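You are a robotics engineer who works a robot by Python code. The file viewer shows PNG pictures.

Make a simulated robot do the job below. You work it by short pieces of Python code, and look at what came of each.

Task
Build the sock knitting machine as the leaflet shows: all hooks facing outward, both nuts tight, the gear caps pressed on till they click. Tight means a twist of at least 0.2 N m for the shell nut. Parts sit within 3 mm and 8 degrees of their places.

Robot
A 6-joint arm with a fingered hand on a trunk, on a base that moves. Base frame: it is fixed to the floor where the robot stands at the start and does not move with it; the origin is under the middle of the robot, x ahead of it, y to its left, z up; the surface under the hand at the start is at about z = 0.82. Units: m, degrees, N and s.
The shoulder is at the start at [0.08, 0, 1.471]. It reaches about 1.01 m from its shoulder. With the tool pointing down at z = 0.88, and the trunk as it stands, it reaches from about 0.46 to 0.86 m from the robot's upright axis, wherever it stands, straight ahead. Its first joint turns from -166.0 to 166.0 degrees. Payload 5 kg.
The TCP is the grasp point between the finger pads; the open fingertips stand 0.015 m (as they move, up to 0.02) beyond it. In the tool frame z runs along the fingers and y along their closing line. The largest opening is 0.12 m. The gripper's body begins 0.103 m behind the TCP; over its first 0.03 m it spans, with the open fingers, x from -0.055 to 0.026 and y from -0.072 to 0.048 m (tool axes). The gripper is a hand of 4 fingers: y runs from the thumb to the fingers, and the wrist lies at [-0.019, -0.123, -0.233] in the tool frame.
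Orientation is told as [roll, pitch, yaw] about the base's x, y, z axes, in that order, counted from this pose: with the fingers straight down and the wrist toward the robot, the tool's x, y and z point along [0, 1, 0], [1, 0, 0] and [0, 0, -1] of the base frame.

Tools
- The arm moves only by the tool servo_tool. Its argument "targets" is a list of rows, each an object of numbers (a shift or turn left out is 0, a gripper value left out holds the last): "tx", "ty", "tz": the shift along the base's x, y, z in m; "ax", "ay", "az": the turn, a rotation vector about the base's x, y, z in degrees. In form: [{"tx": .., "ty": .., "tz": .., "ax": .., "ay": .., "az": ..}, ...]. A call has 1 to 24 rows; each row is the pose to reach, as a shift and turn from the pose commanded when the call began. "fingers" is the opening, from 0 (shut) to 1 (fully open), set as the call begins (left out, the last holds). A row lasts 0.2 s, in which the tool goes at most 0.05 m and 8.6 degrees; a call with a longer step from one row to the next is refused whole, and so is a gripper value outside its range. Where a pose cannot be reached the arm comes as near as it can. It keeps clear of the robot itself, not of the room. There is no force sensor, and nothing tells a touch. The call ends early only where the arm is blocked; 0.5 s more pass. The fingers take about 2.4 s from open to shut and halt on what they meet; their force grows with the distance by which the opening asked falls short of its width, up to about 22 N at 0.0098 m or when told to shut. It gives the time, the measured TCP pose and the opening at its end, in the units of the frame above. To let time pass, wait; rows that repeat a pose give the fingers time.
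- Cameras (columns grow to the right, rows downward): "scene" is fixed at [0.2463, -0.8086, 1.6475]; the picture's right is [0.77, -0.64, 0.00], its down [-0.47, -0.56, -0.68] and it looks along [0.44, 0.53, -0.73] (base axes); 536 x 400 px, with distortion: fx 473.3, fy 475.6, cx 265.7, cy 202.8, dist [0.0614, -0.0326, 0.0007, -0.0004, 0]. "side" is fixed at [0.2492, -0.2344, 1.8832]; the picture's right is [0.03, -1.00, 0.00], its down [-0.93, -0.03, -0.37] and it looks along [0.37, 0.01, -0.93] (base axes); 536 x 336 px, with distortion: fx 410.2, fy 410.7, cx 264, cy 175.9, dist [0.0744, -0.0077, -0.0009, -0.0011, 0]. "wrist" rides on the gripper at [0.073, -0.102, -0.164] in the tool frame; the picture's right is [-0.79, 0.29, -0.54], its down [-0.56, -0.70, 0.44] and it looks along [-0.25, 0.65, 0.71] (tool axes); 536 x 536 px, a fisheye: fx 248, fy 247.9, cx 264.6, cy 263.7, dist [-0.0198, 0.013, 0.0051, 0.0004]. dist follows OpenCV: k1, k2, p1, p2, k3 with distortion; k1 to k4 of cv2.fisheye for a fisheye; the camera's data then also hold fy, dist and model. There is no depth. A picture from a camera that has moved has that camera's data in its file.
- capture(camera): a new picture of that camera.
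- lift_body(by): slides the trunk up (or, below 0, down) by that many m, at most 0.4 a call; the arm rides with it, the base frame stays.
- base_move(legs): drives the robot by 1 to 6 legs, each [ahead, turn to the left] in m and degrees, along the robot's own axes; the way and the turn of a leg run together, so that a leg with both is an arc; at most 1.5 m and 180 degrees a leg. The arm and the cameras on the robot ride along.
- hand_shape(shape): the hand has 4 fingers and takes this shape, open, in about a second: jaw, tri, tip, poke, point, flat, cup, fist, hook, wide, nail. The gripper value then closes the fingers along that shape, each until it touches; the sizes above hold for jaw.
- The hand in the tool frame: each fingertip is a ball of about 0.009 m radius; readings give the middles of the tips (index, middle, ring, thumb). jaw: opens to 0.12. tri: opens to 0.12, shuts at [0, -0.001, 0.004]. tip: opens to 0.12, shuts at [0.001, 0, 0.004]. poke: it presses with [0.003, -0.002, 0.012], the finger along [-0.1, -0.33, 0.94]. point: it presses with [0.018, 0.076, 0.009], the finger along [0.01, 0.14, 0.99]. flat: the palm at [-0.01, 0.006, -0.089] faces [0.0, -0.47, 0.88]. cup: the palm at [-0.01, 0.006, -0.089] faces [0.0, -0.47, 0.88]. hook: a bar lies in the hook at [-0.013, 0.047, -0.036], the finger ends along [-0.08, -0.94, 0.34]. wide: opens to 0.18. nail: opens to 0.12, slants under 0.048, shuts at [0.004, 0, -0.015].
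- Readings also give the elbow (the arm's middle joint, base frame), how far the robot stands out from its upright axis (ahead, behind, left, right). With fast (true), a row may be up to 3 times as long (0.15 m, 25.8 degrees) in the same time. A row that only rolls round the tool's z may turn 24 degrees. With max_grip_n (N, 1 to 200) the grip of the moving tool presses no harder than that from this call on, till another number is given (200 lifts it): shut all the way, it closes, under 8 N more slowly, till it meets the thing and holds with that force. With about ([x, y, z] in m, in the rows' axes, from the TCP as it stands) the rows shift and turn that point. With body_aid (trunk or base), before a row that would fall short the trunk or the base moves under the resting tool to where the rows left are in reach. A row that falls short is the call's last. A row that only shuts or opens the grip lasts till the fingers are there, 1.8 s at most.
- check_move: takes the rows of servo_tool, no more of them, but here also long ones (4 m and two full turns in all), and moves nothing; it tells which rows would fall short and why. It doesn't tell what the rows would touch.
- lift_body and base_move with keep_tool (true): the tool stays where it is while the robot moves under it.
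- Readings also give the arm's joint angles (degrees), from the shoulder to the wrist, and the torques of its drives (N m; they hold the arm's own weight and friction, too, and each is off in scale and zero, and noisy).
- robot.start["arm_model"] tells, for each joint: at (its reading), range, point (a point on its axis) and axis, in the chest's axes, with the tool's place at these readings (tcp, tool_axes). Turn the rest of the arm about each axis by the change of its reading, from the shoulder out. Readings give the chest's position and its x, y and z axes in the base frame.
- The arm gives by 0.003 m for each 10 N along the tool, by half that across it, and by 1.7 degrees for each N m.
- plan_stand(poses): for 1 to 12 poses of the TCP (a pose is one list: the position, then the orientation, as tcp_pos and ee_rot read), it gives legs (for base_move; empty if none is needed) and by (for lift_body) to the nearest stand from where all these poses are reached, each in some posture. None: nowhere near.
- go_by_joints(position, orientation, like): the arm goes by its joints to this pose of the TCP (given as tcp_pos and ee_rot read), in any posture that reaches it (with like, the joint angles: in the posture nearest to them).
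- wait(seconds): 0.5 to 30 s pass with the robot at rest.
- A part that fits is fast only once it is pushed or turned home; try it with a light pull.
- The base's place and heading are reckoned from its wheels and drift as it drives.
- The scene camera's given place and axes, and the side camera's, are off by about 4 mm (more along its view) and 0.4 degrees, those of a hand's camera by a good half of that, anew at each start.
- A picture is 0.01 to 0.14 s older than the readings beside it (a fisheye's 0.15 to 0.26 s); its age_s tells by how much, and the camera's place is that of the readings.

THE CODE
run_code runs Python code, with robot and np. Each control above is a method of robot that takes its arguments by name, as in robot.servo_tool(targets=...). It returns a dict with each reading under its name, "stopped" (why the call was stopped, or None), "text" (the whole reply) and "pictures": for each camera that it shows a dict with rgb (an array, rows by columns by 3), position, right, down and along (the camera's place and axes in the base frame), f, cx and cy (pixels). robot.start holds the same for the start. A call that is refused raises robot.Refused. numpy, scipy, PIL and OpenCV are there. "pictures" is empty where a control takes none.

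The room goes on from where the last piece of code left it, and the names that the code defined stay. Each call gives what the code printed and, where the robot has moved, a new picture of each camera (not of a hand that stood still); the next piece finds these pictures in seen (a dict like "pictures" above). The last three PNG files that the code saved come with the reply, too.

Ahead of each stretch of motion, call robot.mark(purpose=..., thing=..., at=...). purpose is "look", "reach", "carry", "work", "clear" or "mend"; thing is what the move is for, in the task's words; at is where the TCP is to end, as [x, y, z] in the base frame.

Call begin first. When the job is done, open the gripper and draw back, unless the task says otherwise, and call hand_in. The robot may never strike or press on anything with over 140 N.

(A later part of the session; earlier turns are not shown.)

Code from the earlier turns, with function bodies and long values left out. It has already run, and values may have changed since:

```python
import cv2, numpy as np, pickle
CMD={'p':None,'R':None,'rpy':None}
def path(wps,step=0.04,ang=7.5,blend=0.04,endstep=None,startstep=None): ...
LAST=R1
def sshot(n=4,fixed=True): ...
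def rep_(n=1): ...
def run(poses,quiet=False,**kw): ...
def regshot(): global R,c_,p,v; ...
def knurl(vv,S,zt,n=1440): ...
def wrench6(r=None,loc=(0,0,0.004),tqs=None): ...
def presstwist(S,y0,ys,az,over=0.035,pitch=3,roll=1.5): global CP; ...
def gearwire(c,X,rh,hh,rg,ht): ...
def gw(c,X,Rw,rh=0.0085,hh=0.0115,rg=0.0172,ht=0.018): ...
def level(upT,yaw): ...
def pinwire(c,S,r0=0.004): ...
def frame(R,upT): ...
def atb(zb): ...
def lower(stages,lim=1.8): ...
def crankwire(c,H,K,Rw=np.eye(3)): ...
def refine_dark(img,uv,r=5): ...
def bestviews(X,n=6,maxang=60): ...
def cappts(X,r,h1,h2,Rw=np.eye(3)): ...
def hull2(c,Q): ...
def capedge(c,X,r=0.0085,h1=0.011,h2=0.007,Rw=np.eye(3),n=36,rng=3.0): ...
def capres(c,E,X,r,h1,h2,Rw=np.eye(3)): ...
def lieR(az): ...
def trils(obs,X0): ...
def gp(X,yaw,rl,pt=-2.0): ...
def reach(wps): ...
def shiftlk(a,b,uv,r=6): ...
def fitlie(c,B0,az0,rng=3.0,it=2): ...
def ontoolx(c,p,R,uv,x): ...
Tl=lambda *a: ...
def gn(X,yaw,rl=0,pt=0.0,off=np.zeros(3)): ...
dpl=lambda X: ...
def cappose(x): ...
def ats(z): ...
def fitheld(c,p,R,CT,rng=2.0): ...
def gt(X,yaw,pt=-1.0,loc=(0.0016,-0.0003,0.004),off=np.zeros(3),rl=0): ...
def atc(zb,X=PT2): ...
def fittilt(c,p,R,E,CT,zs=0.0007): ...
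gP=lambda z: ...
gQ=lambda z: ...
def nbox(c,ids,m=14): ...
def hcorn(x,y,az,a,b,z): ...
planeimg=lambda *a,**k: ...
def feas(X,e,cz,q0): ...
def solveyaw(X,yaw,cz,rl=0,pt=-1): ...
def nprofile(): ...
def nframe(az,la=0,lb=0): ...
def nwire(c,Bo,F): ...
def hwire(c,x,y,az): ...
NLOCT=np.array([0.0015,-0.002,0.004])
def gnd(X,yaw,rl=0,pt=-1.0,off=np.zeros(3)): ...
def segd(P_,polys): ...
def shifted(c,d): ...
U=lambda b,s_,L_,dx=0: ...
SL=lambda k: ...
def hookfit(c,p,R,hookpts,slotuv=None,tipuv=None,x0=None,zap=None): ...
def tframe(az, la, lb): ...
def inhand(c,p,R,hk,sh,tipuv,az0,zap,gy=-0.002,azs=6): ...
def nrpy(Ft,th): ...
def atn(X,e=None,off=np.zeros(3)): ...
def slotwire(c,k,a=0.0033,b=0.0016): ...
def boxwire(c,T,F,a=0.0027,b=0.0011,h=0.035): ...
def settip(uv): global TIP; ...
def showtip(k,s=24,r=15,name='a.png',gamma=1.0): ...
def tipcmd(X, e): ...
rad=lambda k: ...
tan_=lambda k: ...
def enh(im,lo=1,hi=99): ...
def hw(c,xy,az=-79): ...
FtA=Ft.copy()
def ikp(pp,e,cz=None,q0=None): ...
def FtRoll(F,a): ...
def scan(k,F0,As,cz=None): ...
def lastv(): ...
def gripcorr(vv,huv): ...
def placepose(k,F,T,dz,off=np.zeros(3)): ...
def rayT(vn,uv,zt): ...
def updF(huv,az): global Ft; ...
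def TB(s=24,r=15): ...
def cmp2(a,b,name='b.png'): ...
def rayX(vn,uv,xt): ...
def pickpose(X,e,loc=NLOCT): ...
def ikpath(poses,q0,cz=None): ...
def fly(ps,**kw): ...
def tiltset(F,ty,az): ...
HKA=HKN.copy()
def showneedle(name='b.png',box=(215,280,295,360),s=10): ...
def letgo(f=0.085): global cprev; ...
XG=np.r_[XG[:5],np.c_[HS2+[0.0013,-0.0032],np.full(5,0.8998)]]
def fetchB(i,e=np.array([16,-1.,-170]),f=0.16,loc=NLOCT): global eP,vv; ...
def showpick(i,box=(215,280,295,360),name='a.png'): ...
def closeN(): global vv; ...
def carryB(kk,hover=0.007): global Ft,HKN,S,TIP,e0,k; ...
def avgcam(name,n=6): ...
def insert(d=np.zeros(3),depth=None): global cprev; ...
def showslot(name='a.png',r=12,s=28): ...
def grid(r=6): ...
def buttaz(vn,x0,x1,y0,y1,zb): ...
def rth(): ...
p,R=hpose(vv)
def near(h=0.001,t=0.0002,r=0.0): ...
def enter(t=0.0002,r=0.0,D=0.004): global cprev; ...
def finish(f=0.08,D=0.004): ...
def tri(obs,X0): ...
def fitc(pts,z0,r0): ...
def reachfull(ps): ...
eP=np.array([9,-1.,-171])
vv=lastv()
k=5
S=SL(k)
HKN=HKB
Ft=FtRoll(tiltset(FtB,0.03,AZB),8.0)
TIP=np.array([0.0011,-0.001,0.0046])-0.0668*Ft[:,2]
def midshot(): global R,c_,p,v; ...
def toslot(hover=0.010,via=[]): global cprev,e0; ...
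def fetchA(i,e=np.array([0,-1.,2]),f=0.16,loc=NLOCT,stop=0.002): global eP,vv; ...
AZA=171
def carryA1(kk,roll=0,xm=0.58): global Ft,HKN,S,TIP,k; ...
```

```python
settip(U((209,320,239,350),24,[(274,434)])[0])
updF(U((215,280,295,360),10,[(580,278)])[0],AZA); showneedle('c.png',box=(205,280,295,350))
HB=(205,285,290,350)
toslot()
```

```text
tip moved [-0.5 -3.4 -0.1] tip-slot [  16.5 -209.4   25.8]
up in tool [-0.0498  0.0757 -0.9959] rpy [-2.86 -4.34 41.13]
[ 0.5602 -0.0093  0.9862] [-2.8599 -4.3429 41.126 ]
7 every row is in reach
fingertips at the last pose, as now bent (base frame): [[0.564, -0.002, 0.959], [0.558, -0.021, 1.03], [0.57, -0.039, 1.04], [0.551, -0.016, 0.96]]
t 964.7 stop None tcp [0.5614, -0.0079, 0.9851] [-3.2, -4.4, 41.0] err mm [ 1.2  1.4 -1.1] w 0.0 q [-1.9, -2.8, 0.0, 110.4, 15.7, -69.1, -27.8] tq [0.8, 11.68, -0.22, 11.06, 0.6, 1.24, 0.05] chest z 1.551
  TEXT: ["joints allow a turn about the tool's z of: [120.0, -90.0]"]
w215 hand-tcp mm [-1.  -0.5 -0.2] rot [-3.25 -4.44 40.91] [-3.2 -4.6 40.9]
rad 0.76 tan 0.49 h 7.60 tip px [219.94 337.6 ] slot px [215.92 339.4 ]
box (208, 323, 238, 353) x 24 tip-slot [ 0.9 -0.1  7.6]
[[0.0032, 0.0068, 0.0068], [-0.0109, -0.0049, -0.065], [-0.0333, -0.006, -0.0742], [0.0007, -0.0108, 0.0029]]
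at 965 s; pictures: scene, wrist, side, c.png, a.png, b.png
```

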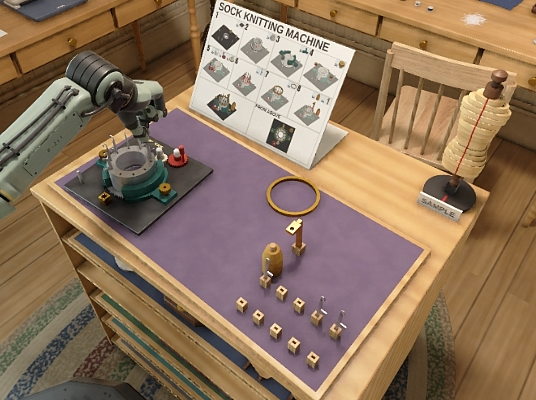

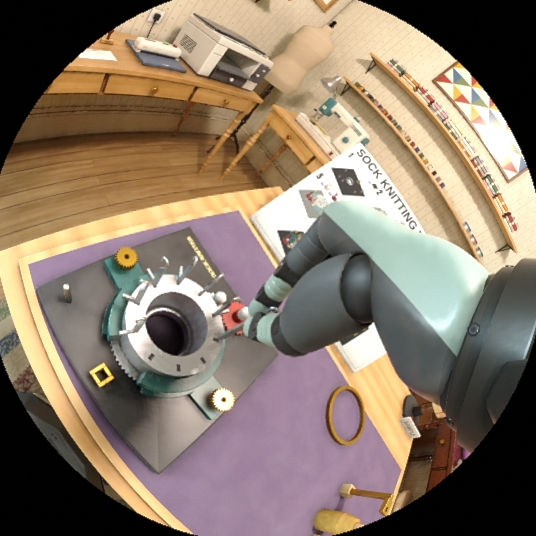

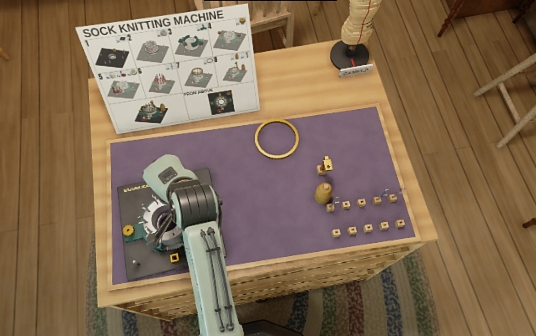

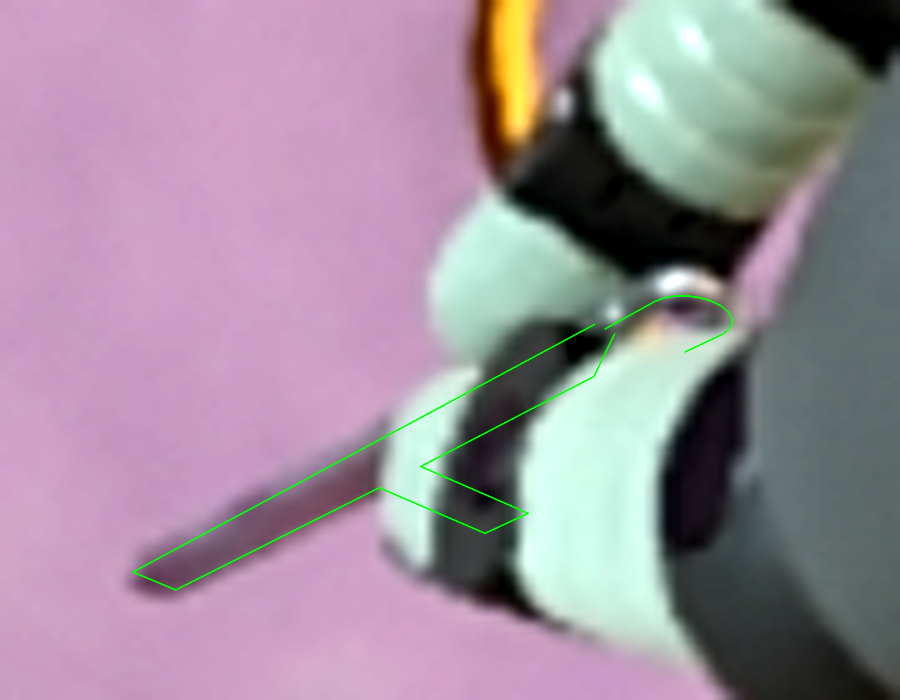

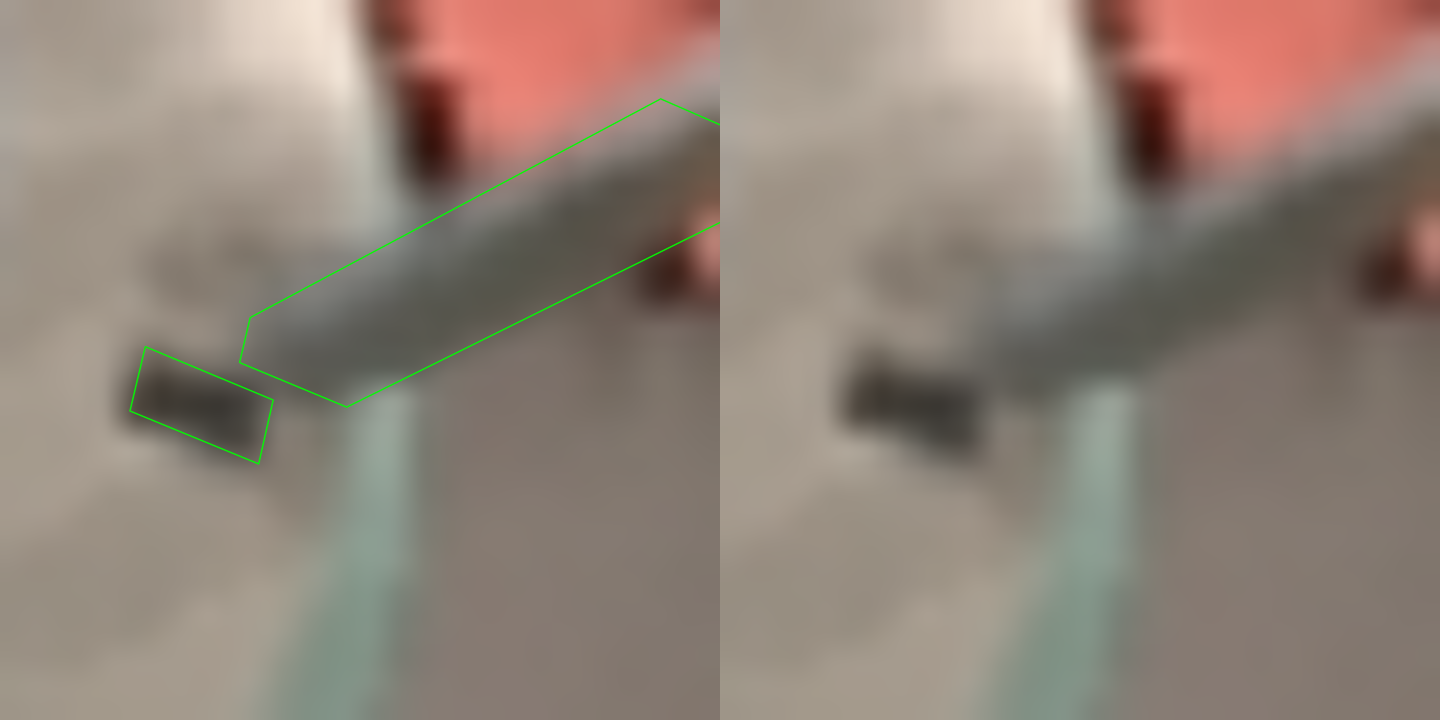

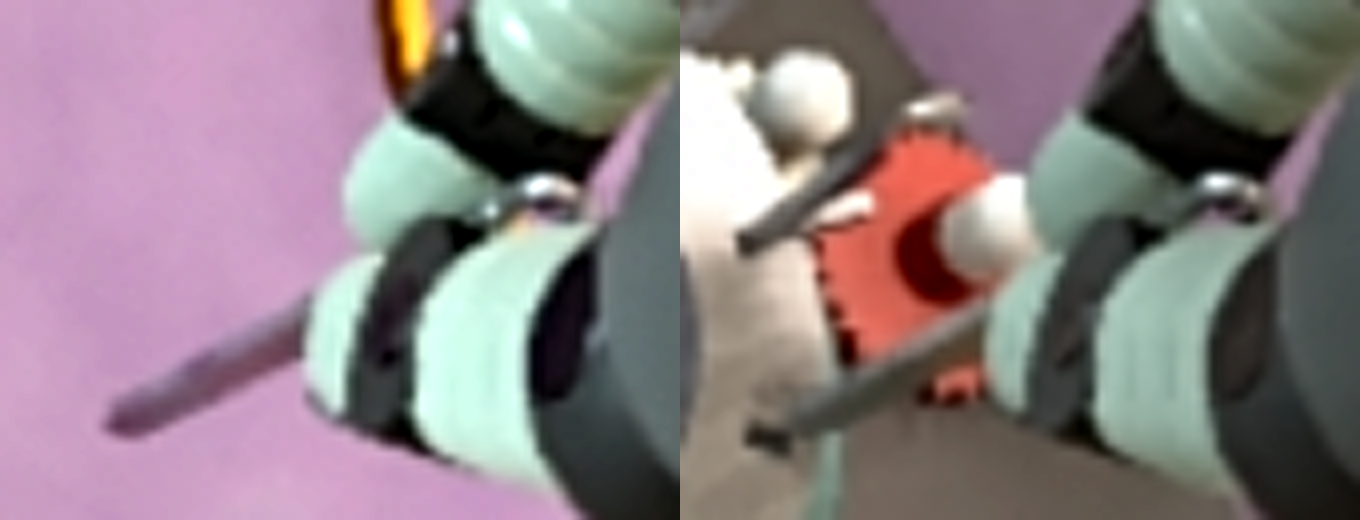

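```python
near(t=0.0,r=-0.0002); showtip(k,name='a.png'); print(LAST['fingertips'])
```

```text
w216 hand-tcp mm [ 0.2  0.1 -1.2] rot [-3.16 -4.37 40.86] [-3.2 -4.6 40.9]
rad -0.52 tan -0.77 h 2.81 tip px [219.94 337.6 ] slot px [219.27 337.75]
box (208, 323, 238, 353) x 24 tip-slot [-0.9 -0.3  2.8]
[[0.0032, 0.0068, 0.0068], [-0.0109, -0.0049, -0.065], [-0.0333, -0.006, -0.0742], [0.0007, -0.0108, 0.0029]]
at 967 s; pictures: scene, wrist, side, a.png
```

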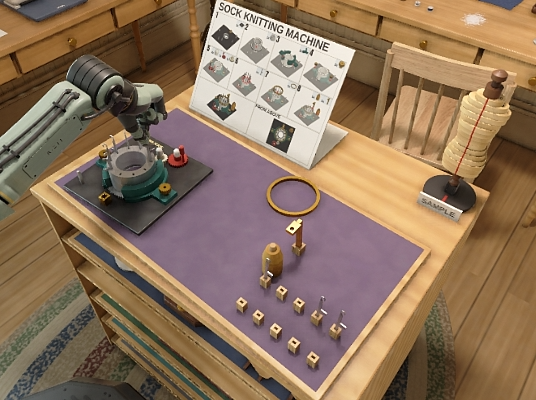

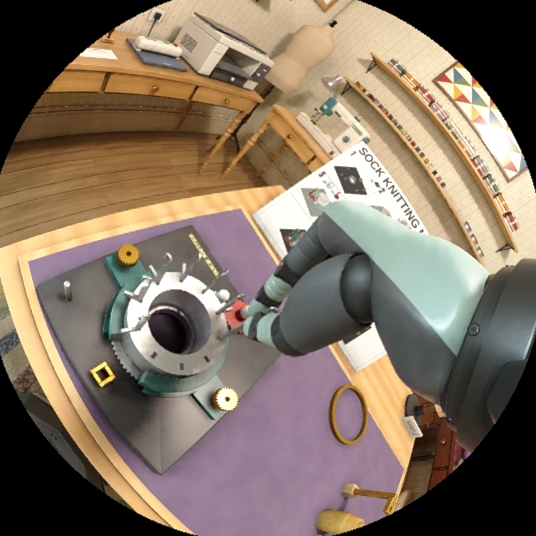

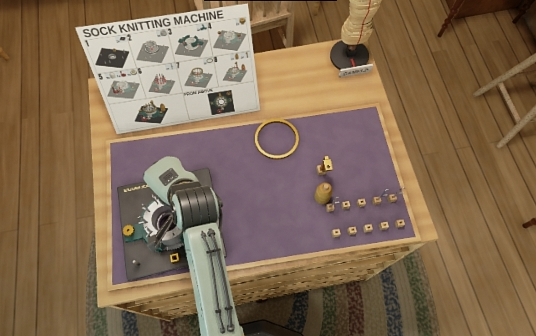

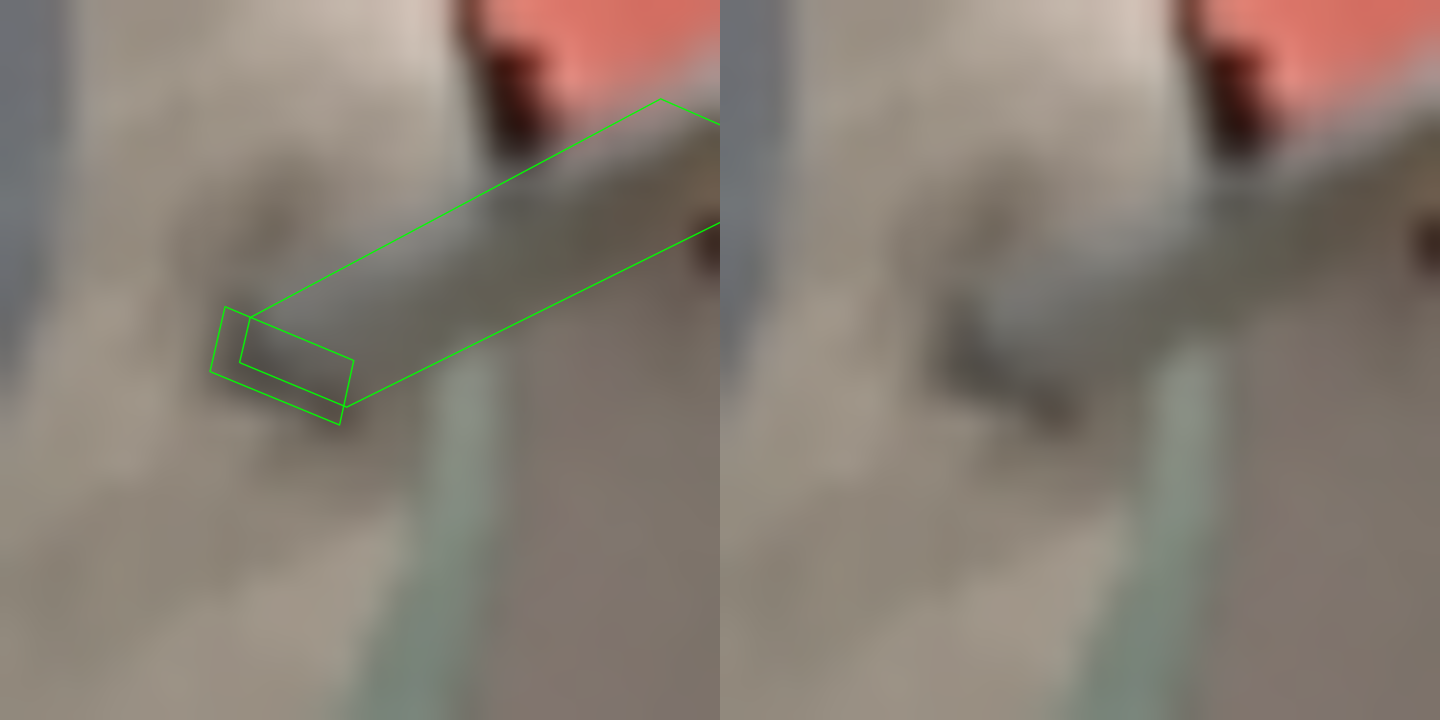

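```python
enter(t=-0.0006,r=-0.0005,D=0.0035)
```

```text
w217 hand-tcp mm [-0.3  0.4 -0.9] rot [-3.19 -4.34 41.04] [-3.2 -4.6 40.9]
rad -0.44 tan -0.62 h -4.17 tip px [219.94 337.6 ] slot px [222.31 336.28]
tips moved [[0.0, 0.0, 0.0], [0.0, 0.0, 0.0]] dW [ 0.1  -0.11  0.41  0.02]
at 968 s; pictures: scene, wrist, side, b.png
```

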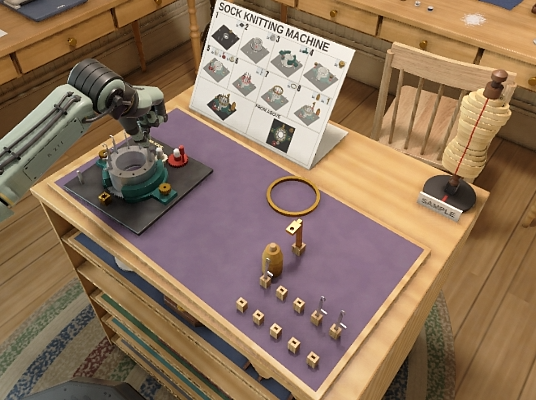

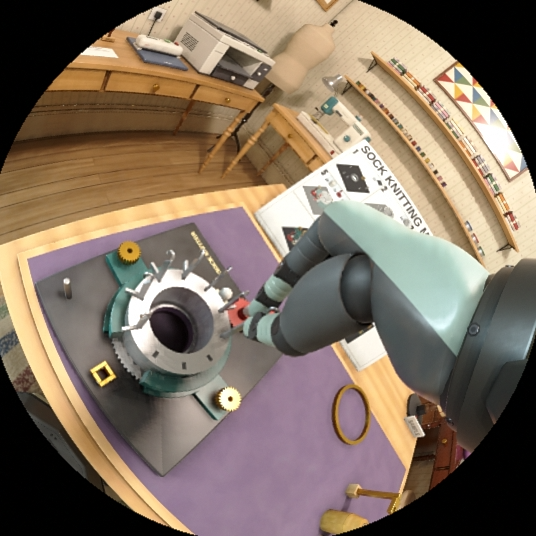

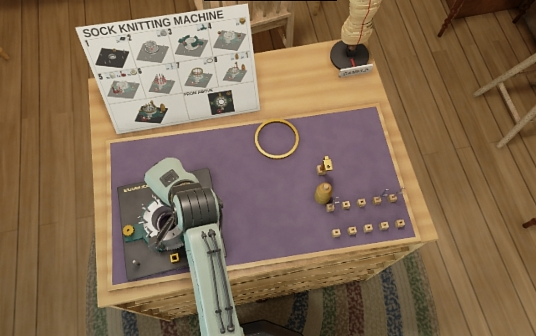

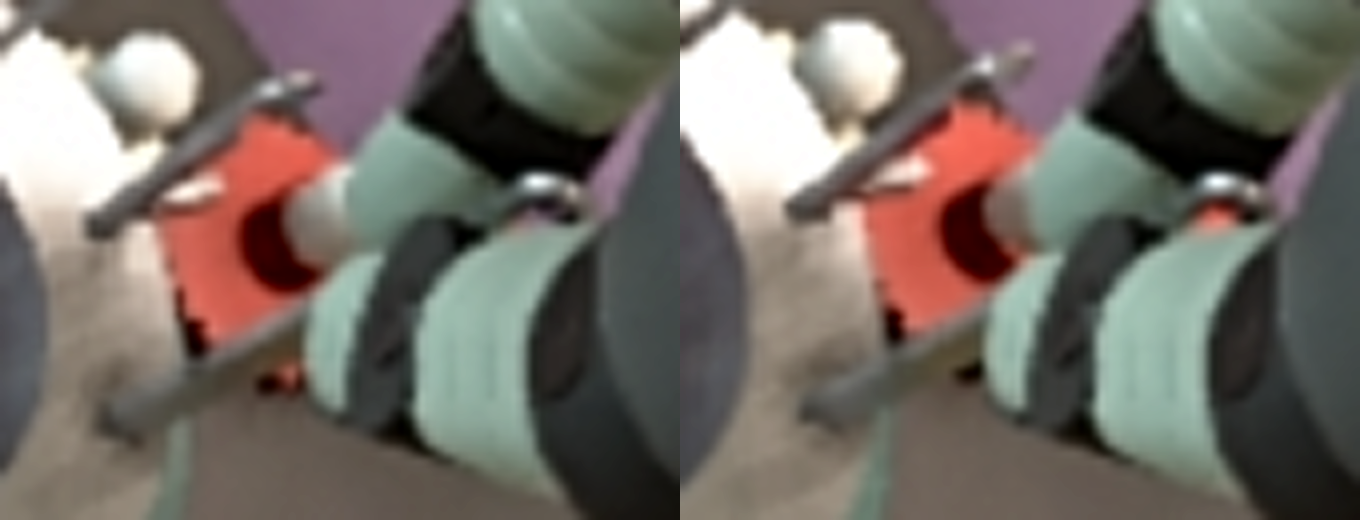

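```python
finish()
```

```text
w218 hand-tcp mm [-1.3 -0.2  1.9] rot [-3.3  -4.34 40.87] [-3.2 -4.6 40.9]
rad -0.18 tan -0.46 h -8.49 tip px [219.94 337.6 ] slot px [224.07 335.33]
dW [-0.64 -0.33  0.65  0.04]
t 970.7 stop None tcp [0.5599, -0.0087, 0.9669] [-3.2, -4.6, 40.9] err mm [ 0.1  0.1 -1.4] w 0.0107 q [-1.9, -3.2, 0.0, 107.7, 16.1, -66.0, -28.7] tq [0.32, 11.56, -0.26, 10.84, 0.59, 1.15, 0.02] chest z 1.551
  TEXT: ["joints allow a turn about the tool's z of: [130.0, -100.0]"]
w219 hand-tcp mm [-0.6 -1.   0.2] rot [-3.35 -4.38 40.96] [-3.2 -4.6 40.9]
at 971 s; pictures: scene, wrist, side, b.png
```

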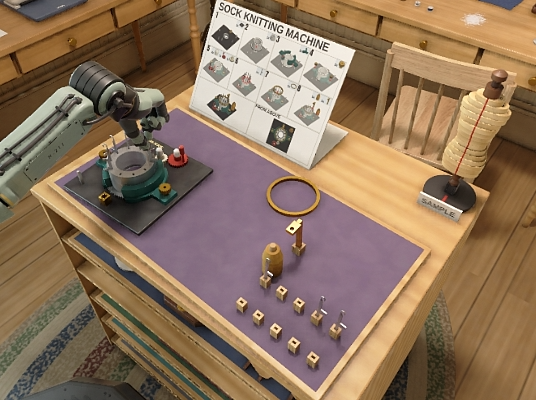

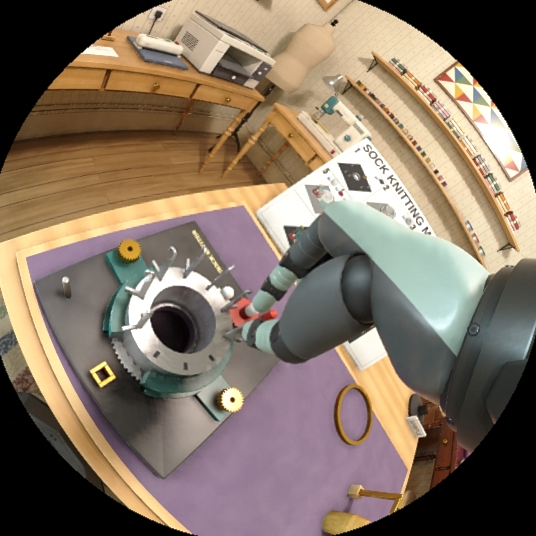

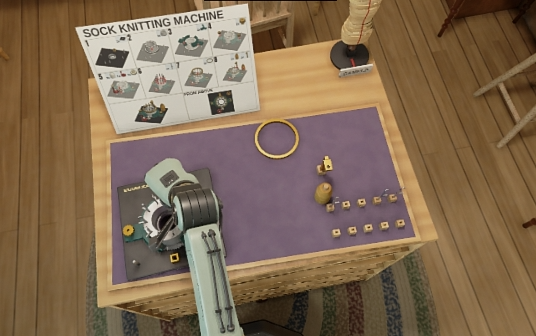

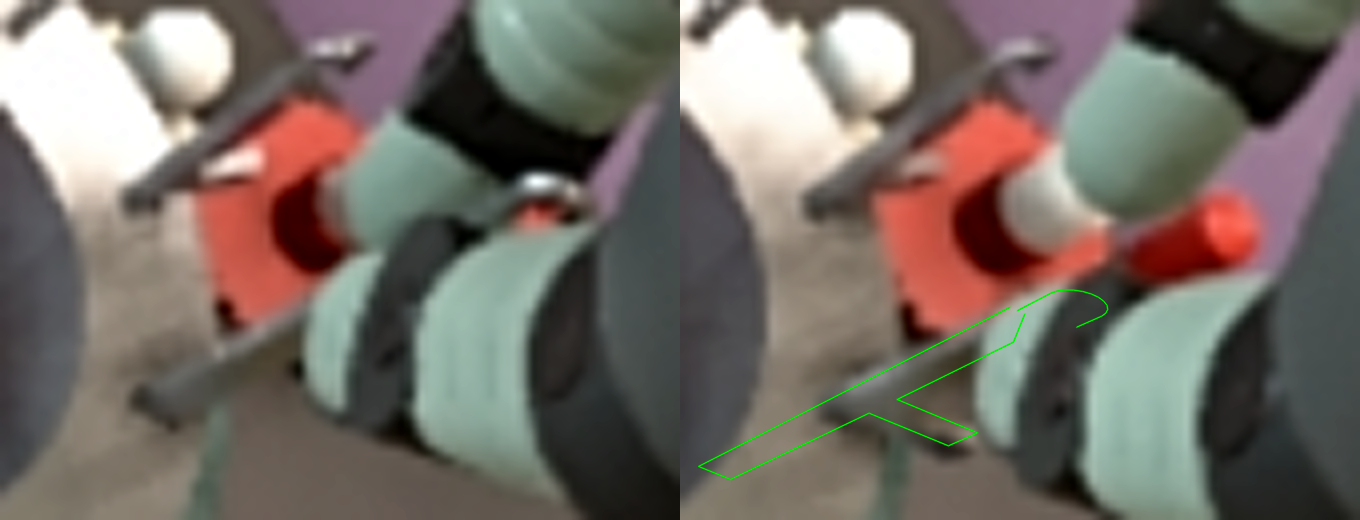

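```python
fetchA(8)
```

```text
16 every row is in reach
fingertips at the last pose, as now bent (base frame): [[0.62, -0.523, 0.9], [
t 975.4 stop None tcp [0.6067, -0.5247, 0.904] [-0.2, -1.2, 1.9] err mm [ 0.3  0.3 -1.8] w 0.018 q [56.7, 19.0, 0.0, 70.1, 29.5, -63.7, -53.2] tq [-0.43, 21.45, -0.28, 10.82, 0.83, 0.69, 0.09] chest z 1.551
  TEXT: ["joints allow a turn about the tool's z of: [140.0, -50.0]"]
w220 hand-tcp mm [ 0.  -0.5 -0. ] rot [-0.35 -0.97  1.98] [-0.2 -1.2  1.9]
grip pt - XG mm [0.3 0.3 0.3]
at 976 s; pictures: scene, wrist, side, a.png
```

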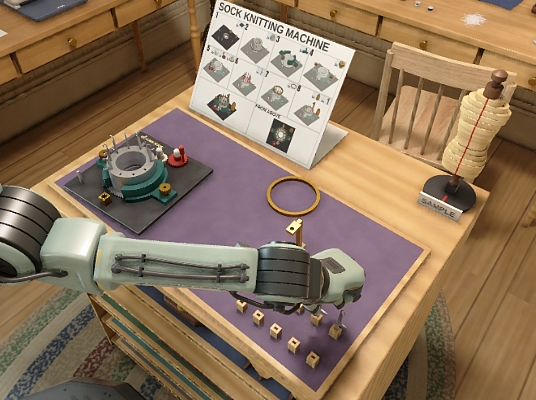

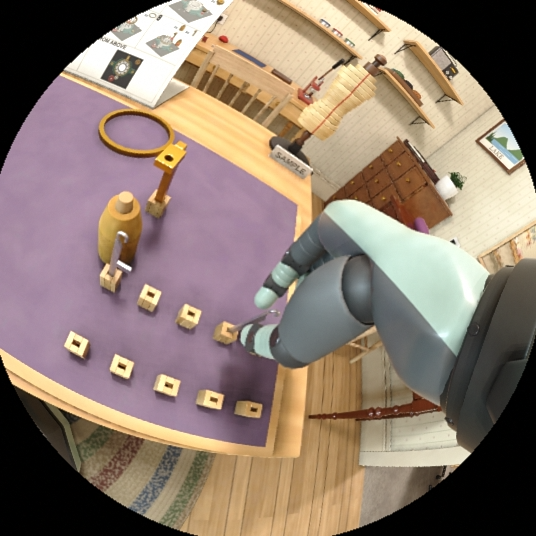

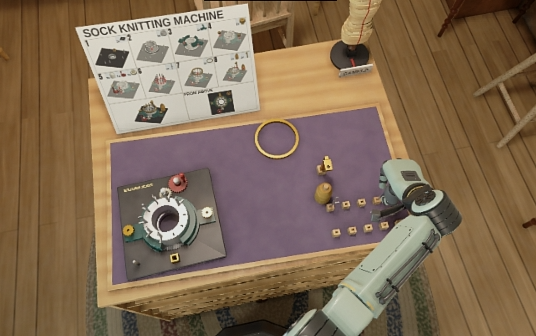

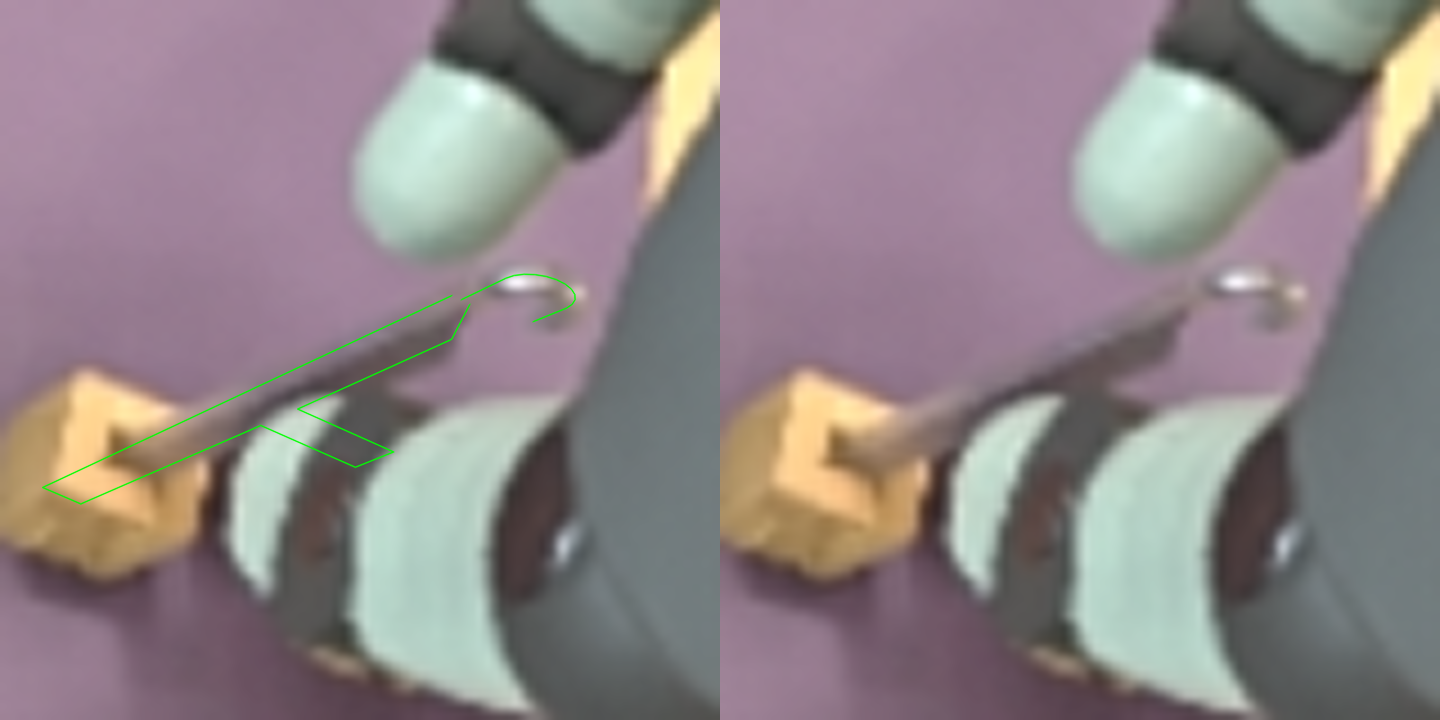

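```python
carryA1(8,xm=0.565)
```

```text
w 0.0
[ 0.5335 -0.0256  0.9861] [-3.8179 -3.452   5.1211]
15 every row is in reach
fingertips at the last pose, as now be
t 981.1 stop None tcp [0.5647, -0.2193, 1.0016] [-1.7, -2.3, 3.3] err mm [-0.3  0.7 -1.4] w 0.0 q [20.7, -6.6, 0.0, 118.0, 6.0, -72.5, -11.6] tq [0.78, 10.33, -0.26, 11.12, 0.37, 1.29, 0.02] chest z 1.551
  TEXT: ["joints allow a turn about the tool's z of: [100.0, -90.0]"]
w221 hand-tcp mm [-1.4 -1.  -0.9] rot [-1.71 -2.11  3.37] [-1.7 -2.3  3.3]
box (209, 320, 239, 350) x 24 tip-slot [  29.3 -191.6   25.5]
[[0.0032, 0.0074, 0.005], [-0.0109, -0.0032, -0.0651], [-0.033, -0.0061, -0.0739], [-0.0001, -0.0104, 0.0035]]
at 982 s; pictures: scene, wrist, side, a.png, b.png
```

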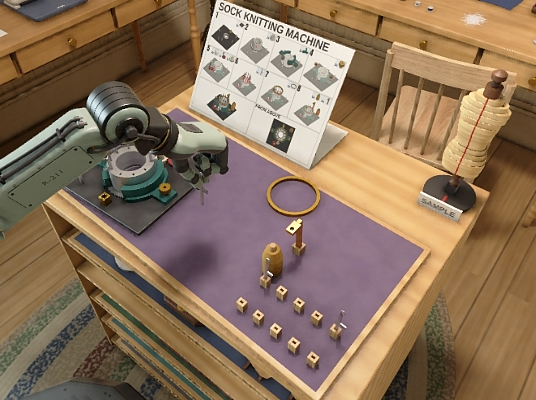

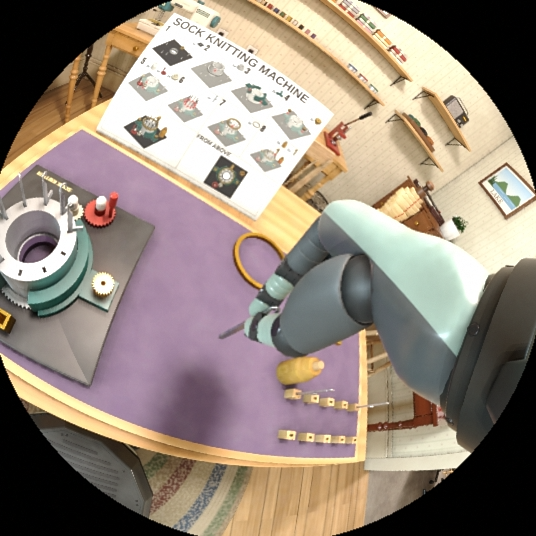

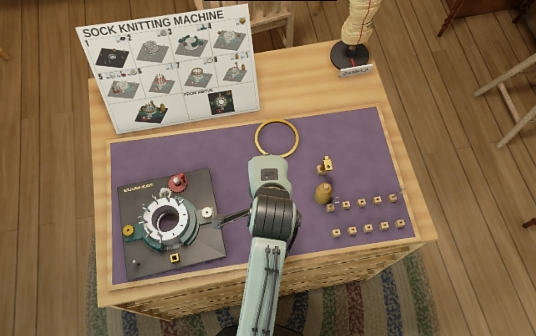

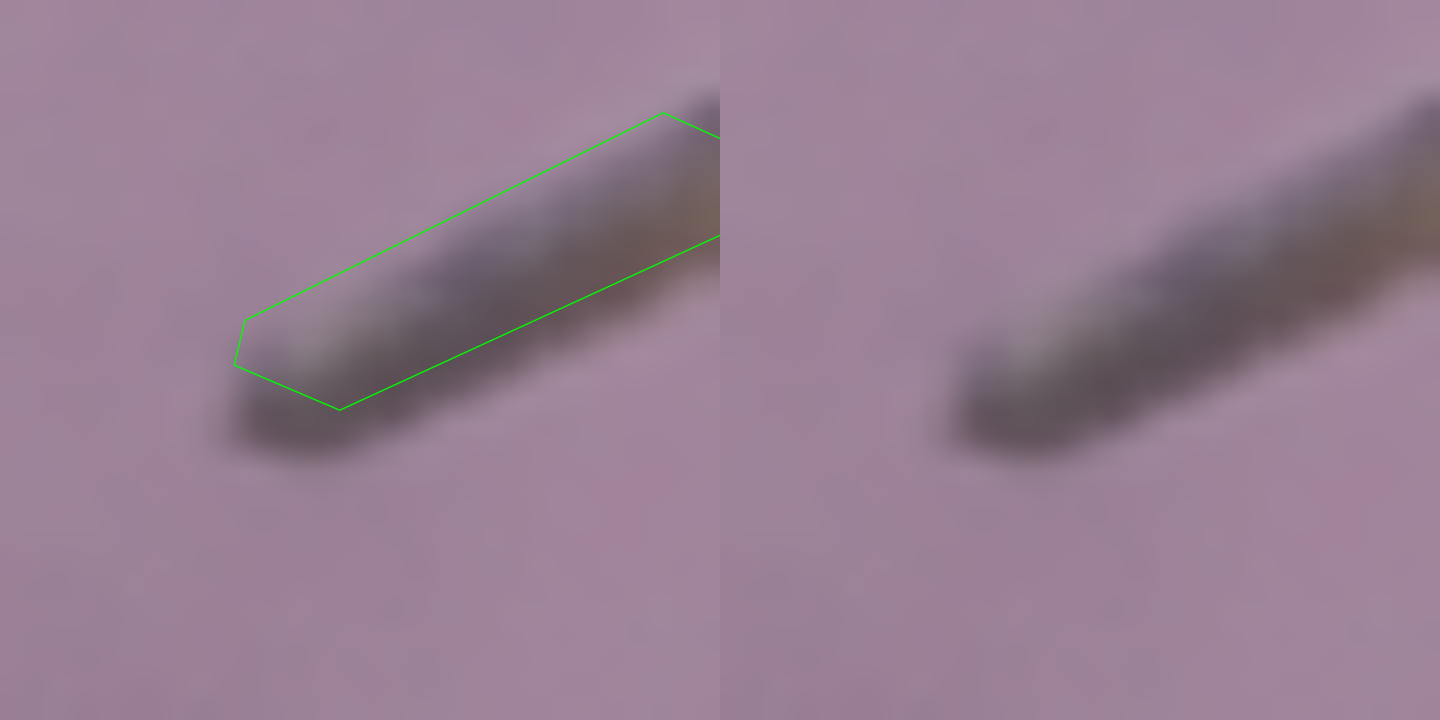

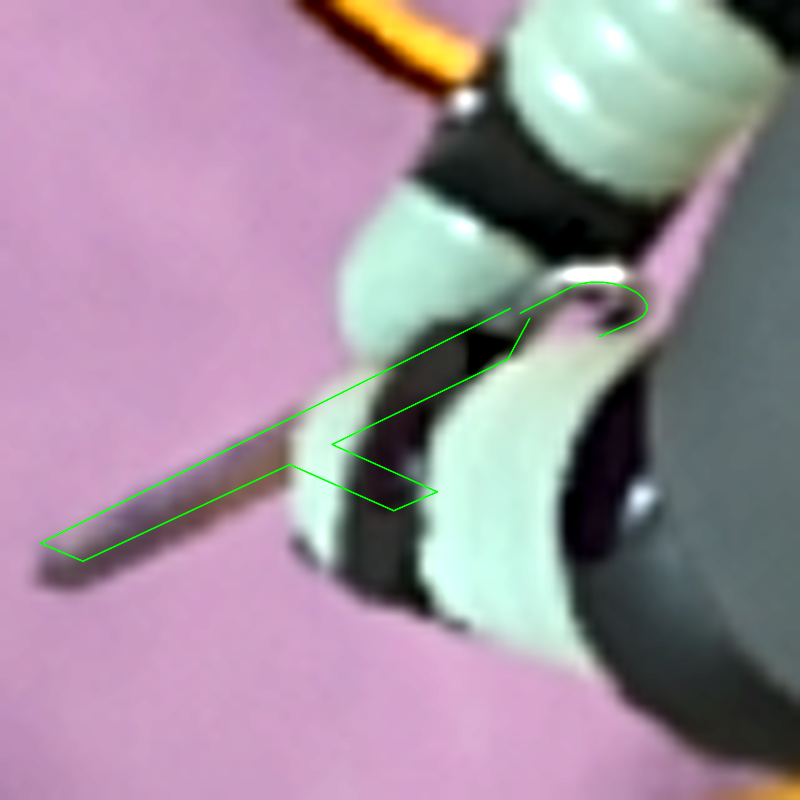

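```python
settip(U((209,320,239,350),24,[(285,418)])[0])
updF(U((215,280,295,360),10,[(588,272)])[0],AZA)
toslot(hover=0.008)
```

```text
tip moved [-0.7 -2.4 -0.1] tip-slot [  26.9 -192.4   25.5]
up in tool [-0.0535  0.0754 -0.9957] rpy [-3.07 -4.32  5.14]
[ 0.5349 -0.0257  0.9841] [-3.0742 -4.3232  5.1389]
7 every row is in reach
fingertips at the last pose, as now bent (base frame): [[0.542, -0.022, 0.96], [0.527, -0.034, 1.03], [0.525, -0.055, 1.04], [0.524, -0.027, 0.96]]
t 983.4 stop None tcp [0.5353, -0.0262, 0.9829] [-3.2, -4.2, 4.9] err mm [ 0.4 -0.5 -1.2] w 0.0 q [-15.5, -7.7, 0.0, 115.1, -18.7, -70.3, 22.8] tq [0.33, 9.23, -0.3, 11.21, -0.2, 1.25, 0.11] chest z 1.551
  TEXT: ["joints allow a turn about the tool's z of: [80.0, -120.0]"]
w222 hand-tcp mm [-1.4 -0.1 -0.3] rot [-3.16 -4.15  4.75] [-3.1 -4.3  4.8]
rad 0.21 tan 0.01 h 7.06 tip px [220.4  336.94] slot px [217.16 338.4 ]
box (208, 322, 238, 352) x 24 tip-slot [ 0.1 -0.2  7.1]
[[0.0032, 0.0074, 0.005], [-0.0109, -0.0032, -0.0651], [-0.033, -0.0061, -0.0739], [0.0014, -0.0119, 0.0027]]
at 984 s; pictures: scene, wrist, side, a.png, b.png
```

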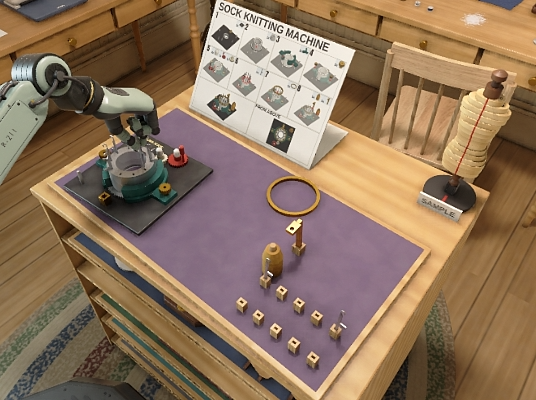

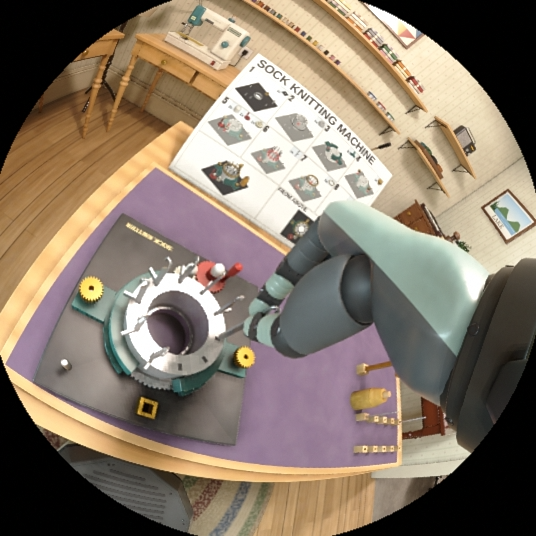

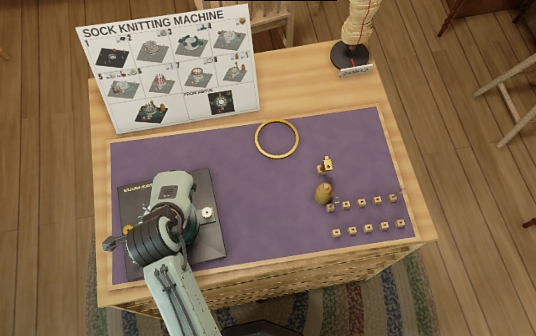

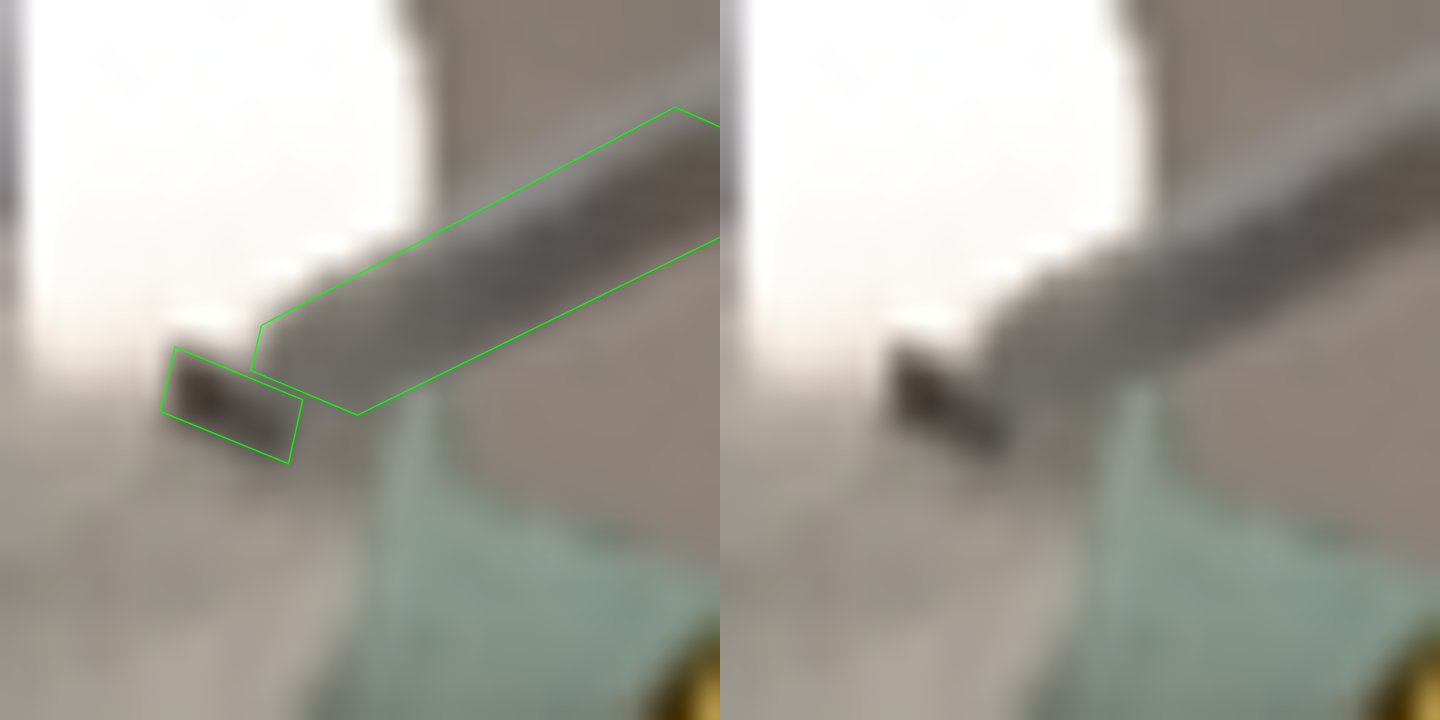

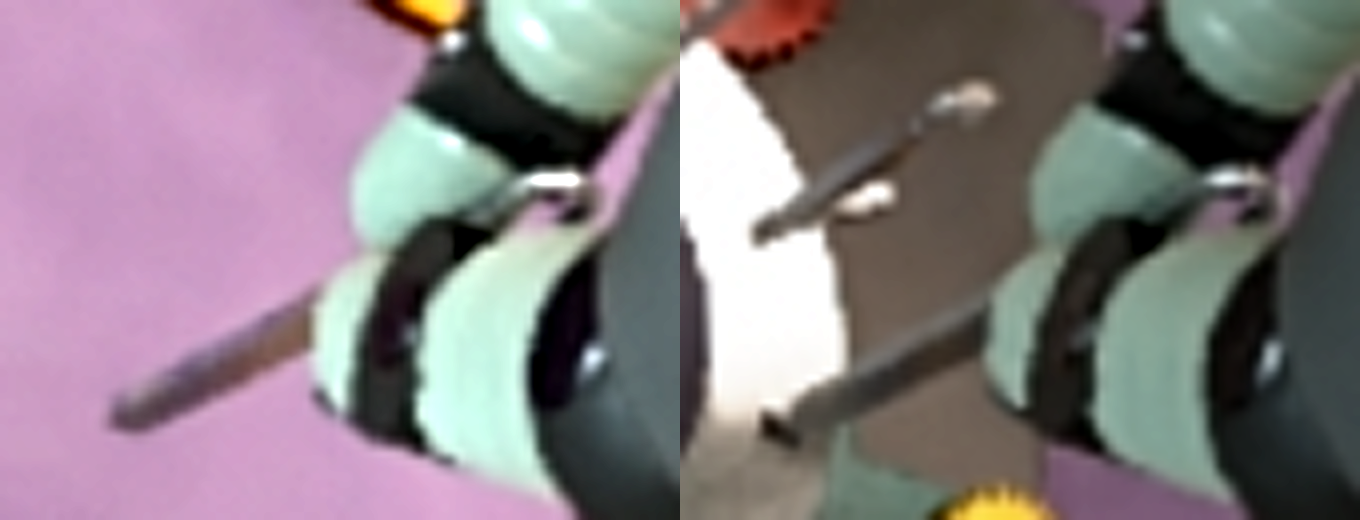

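```python
near(t=-0.0002,r=0.0); showtip(k,name='a.png'); print(LAST['fingertips'], p-CMD['p'])
```

```text
w223 hand-tcp mm [-1.  -0.1 -0.2] rot [-3.15 -4.16  4.9 ] [-3.1 -4.3  4.8]
rad -0.05 tan 0.16 h -0.15 tip px [220.4  336.94] slot px [220.47 337.06]
box (208, 322, 238, 352) x 24 tip-slot [ 0.1  0.1 -0.2]
[[0.0032, 0.0074, 0.005], [-0.0109, -0.0032, -0.0651], [-0.033, -0.0061, -0.0739], [0.0012, -0.01, 0.0031]] [ 0.0005 -0.     -0.0021]
at 985 s; pictures: scene, wrist, side, a.png
```

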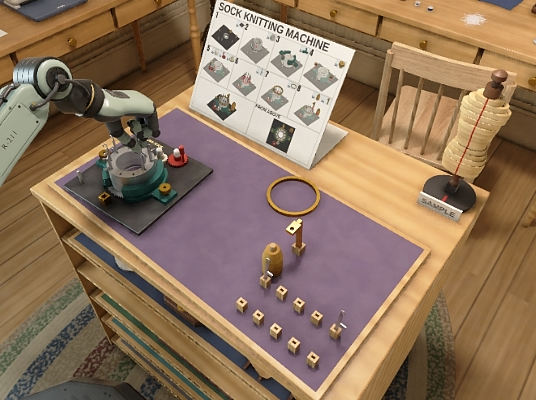

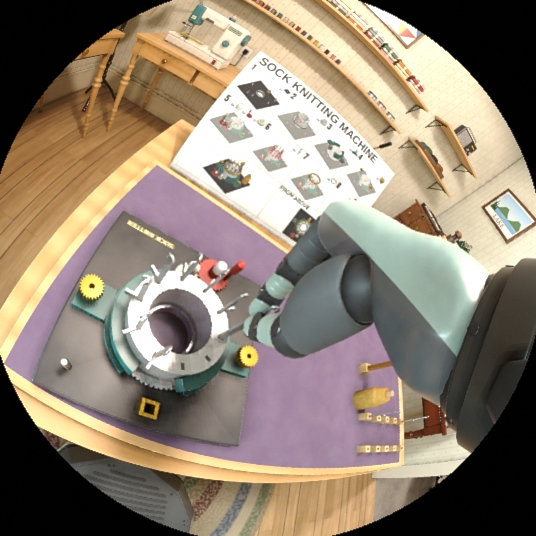

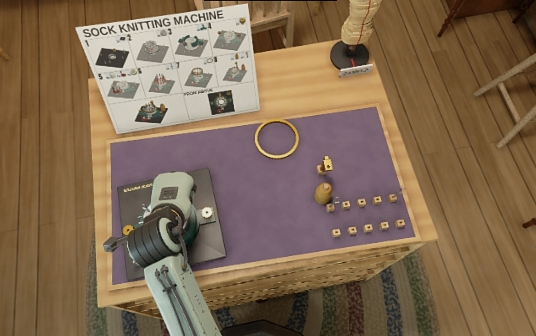

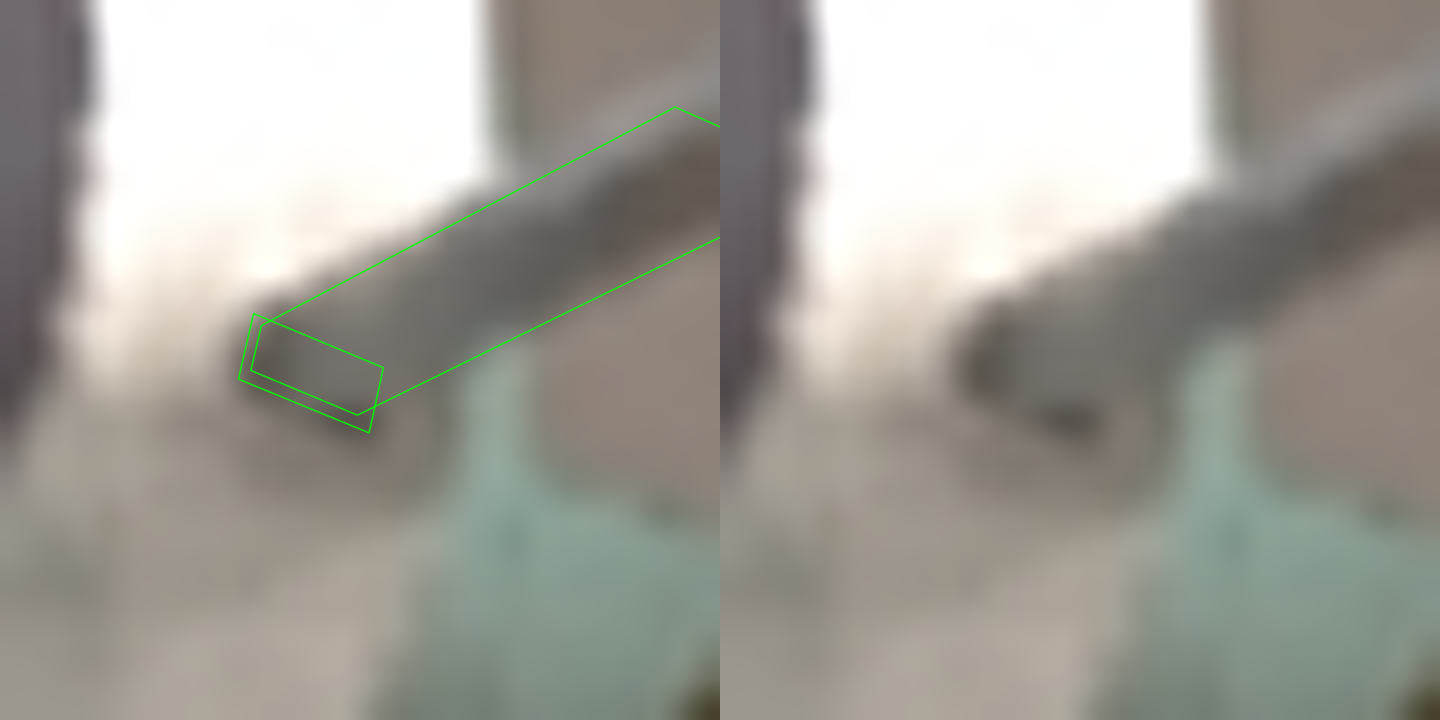

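```python
enter(t=-0.0001,r=-0.0002,D=0.004)
```

```text
w224 hand-tcp mm [-0.5  0.1 -1.3] rot [-3.05 -4.33  4.74] [-3.  -4.4  4.8]
rad -0.13 tan -0.03 h -0.46 tip px [220.4  336.94] slot px [220.71 336.86]
tips moved [[0.0, 0.0, 0.0], [0.0, 0.0, 0.0]] dW [ 0.74  0.24 -5.07 -0.04]
at 987 s; pictures: scene, wrist, side, b.png
```

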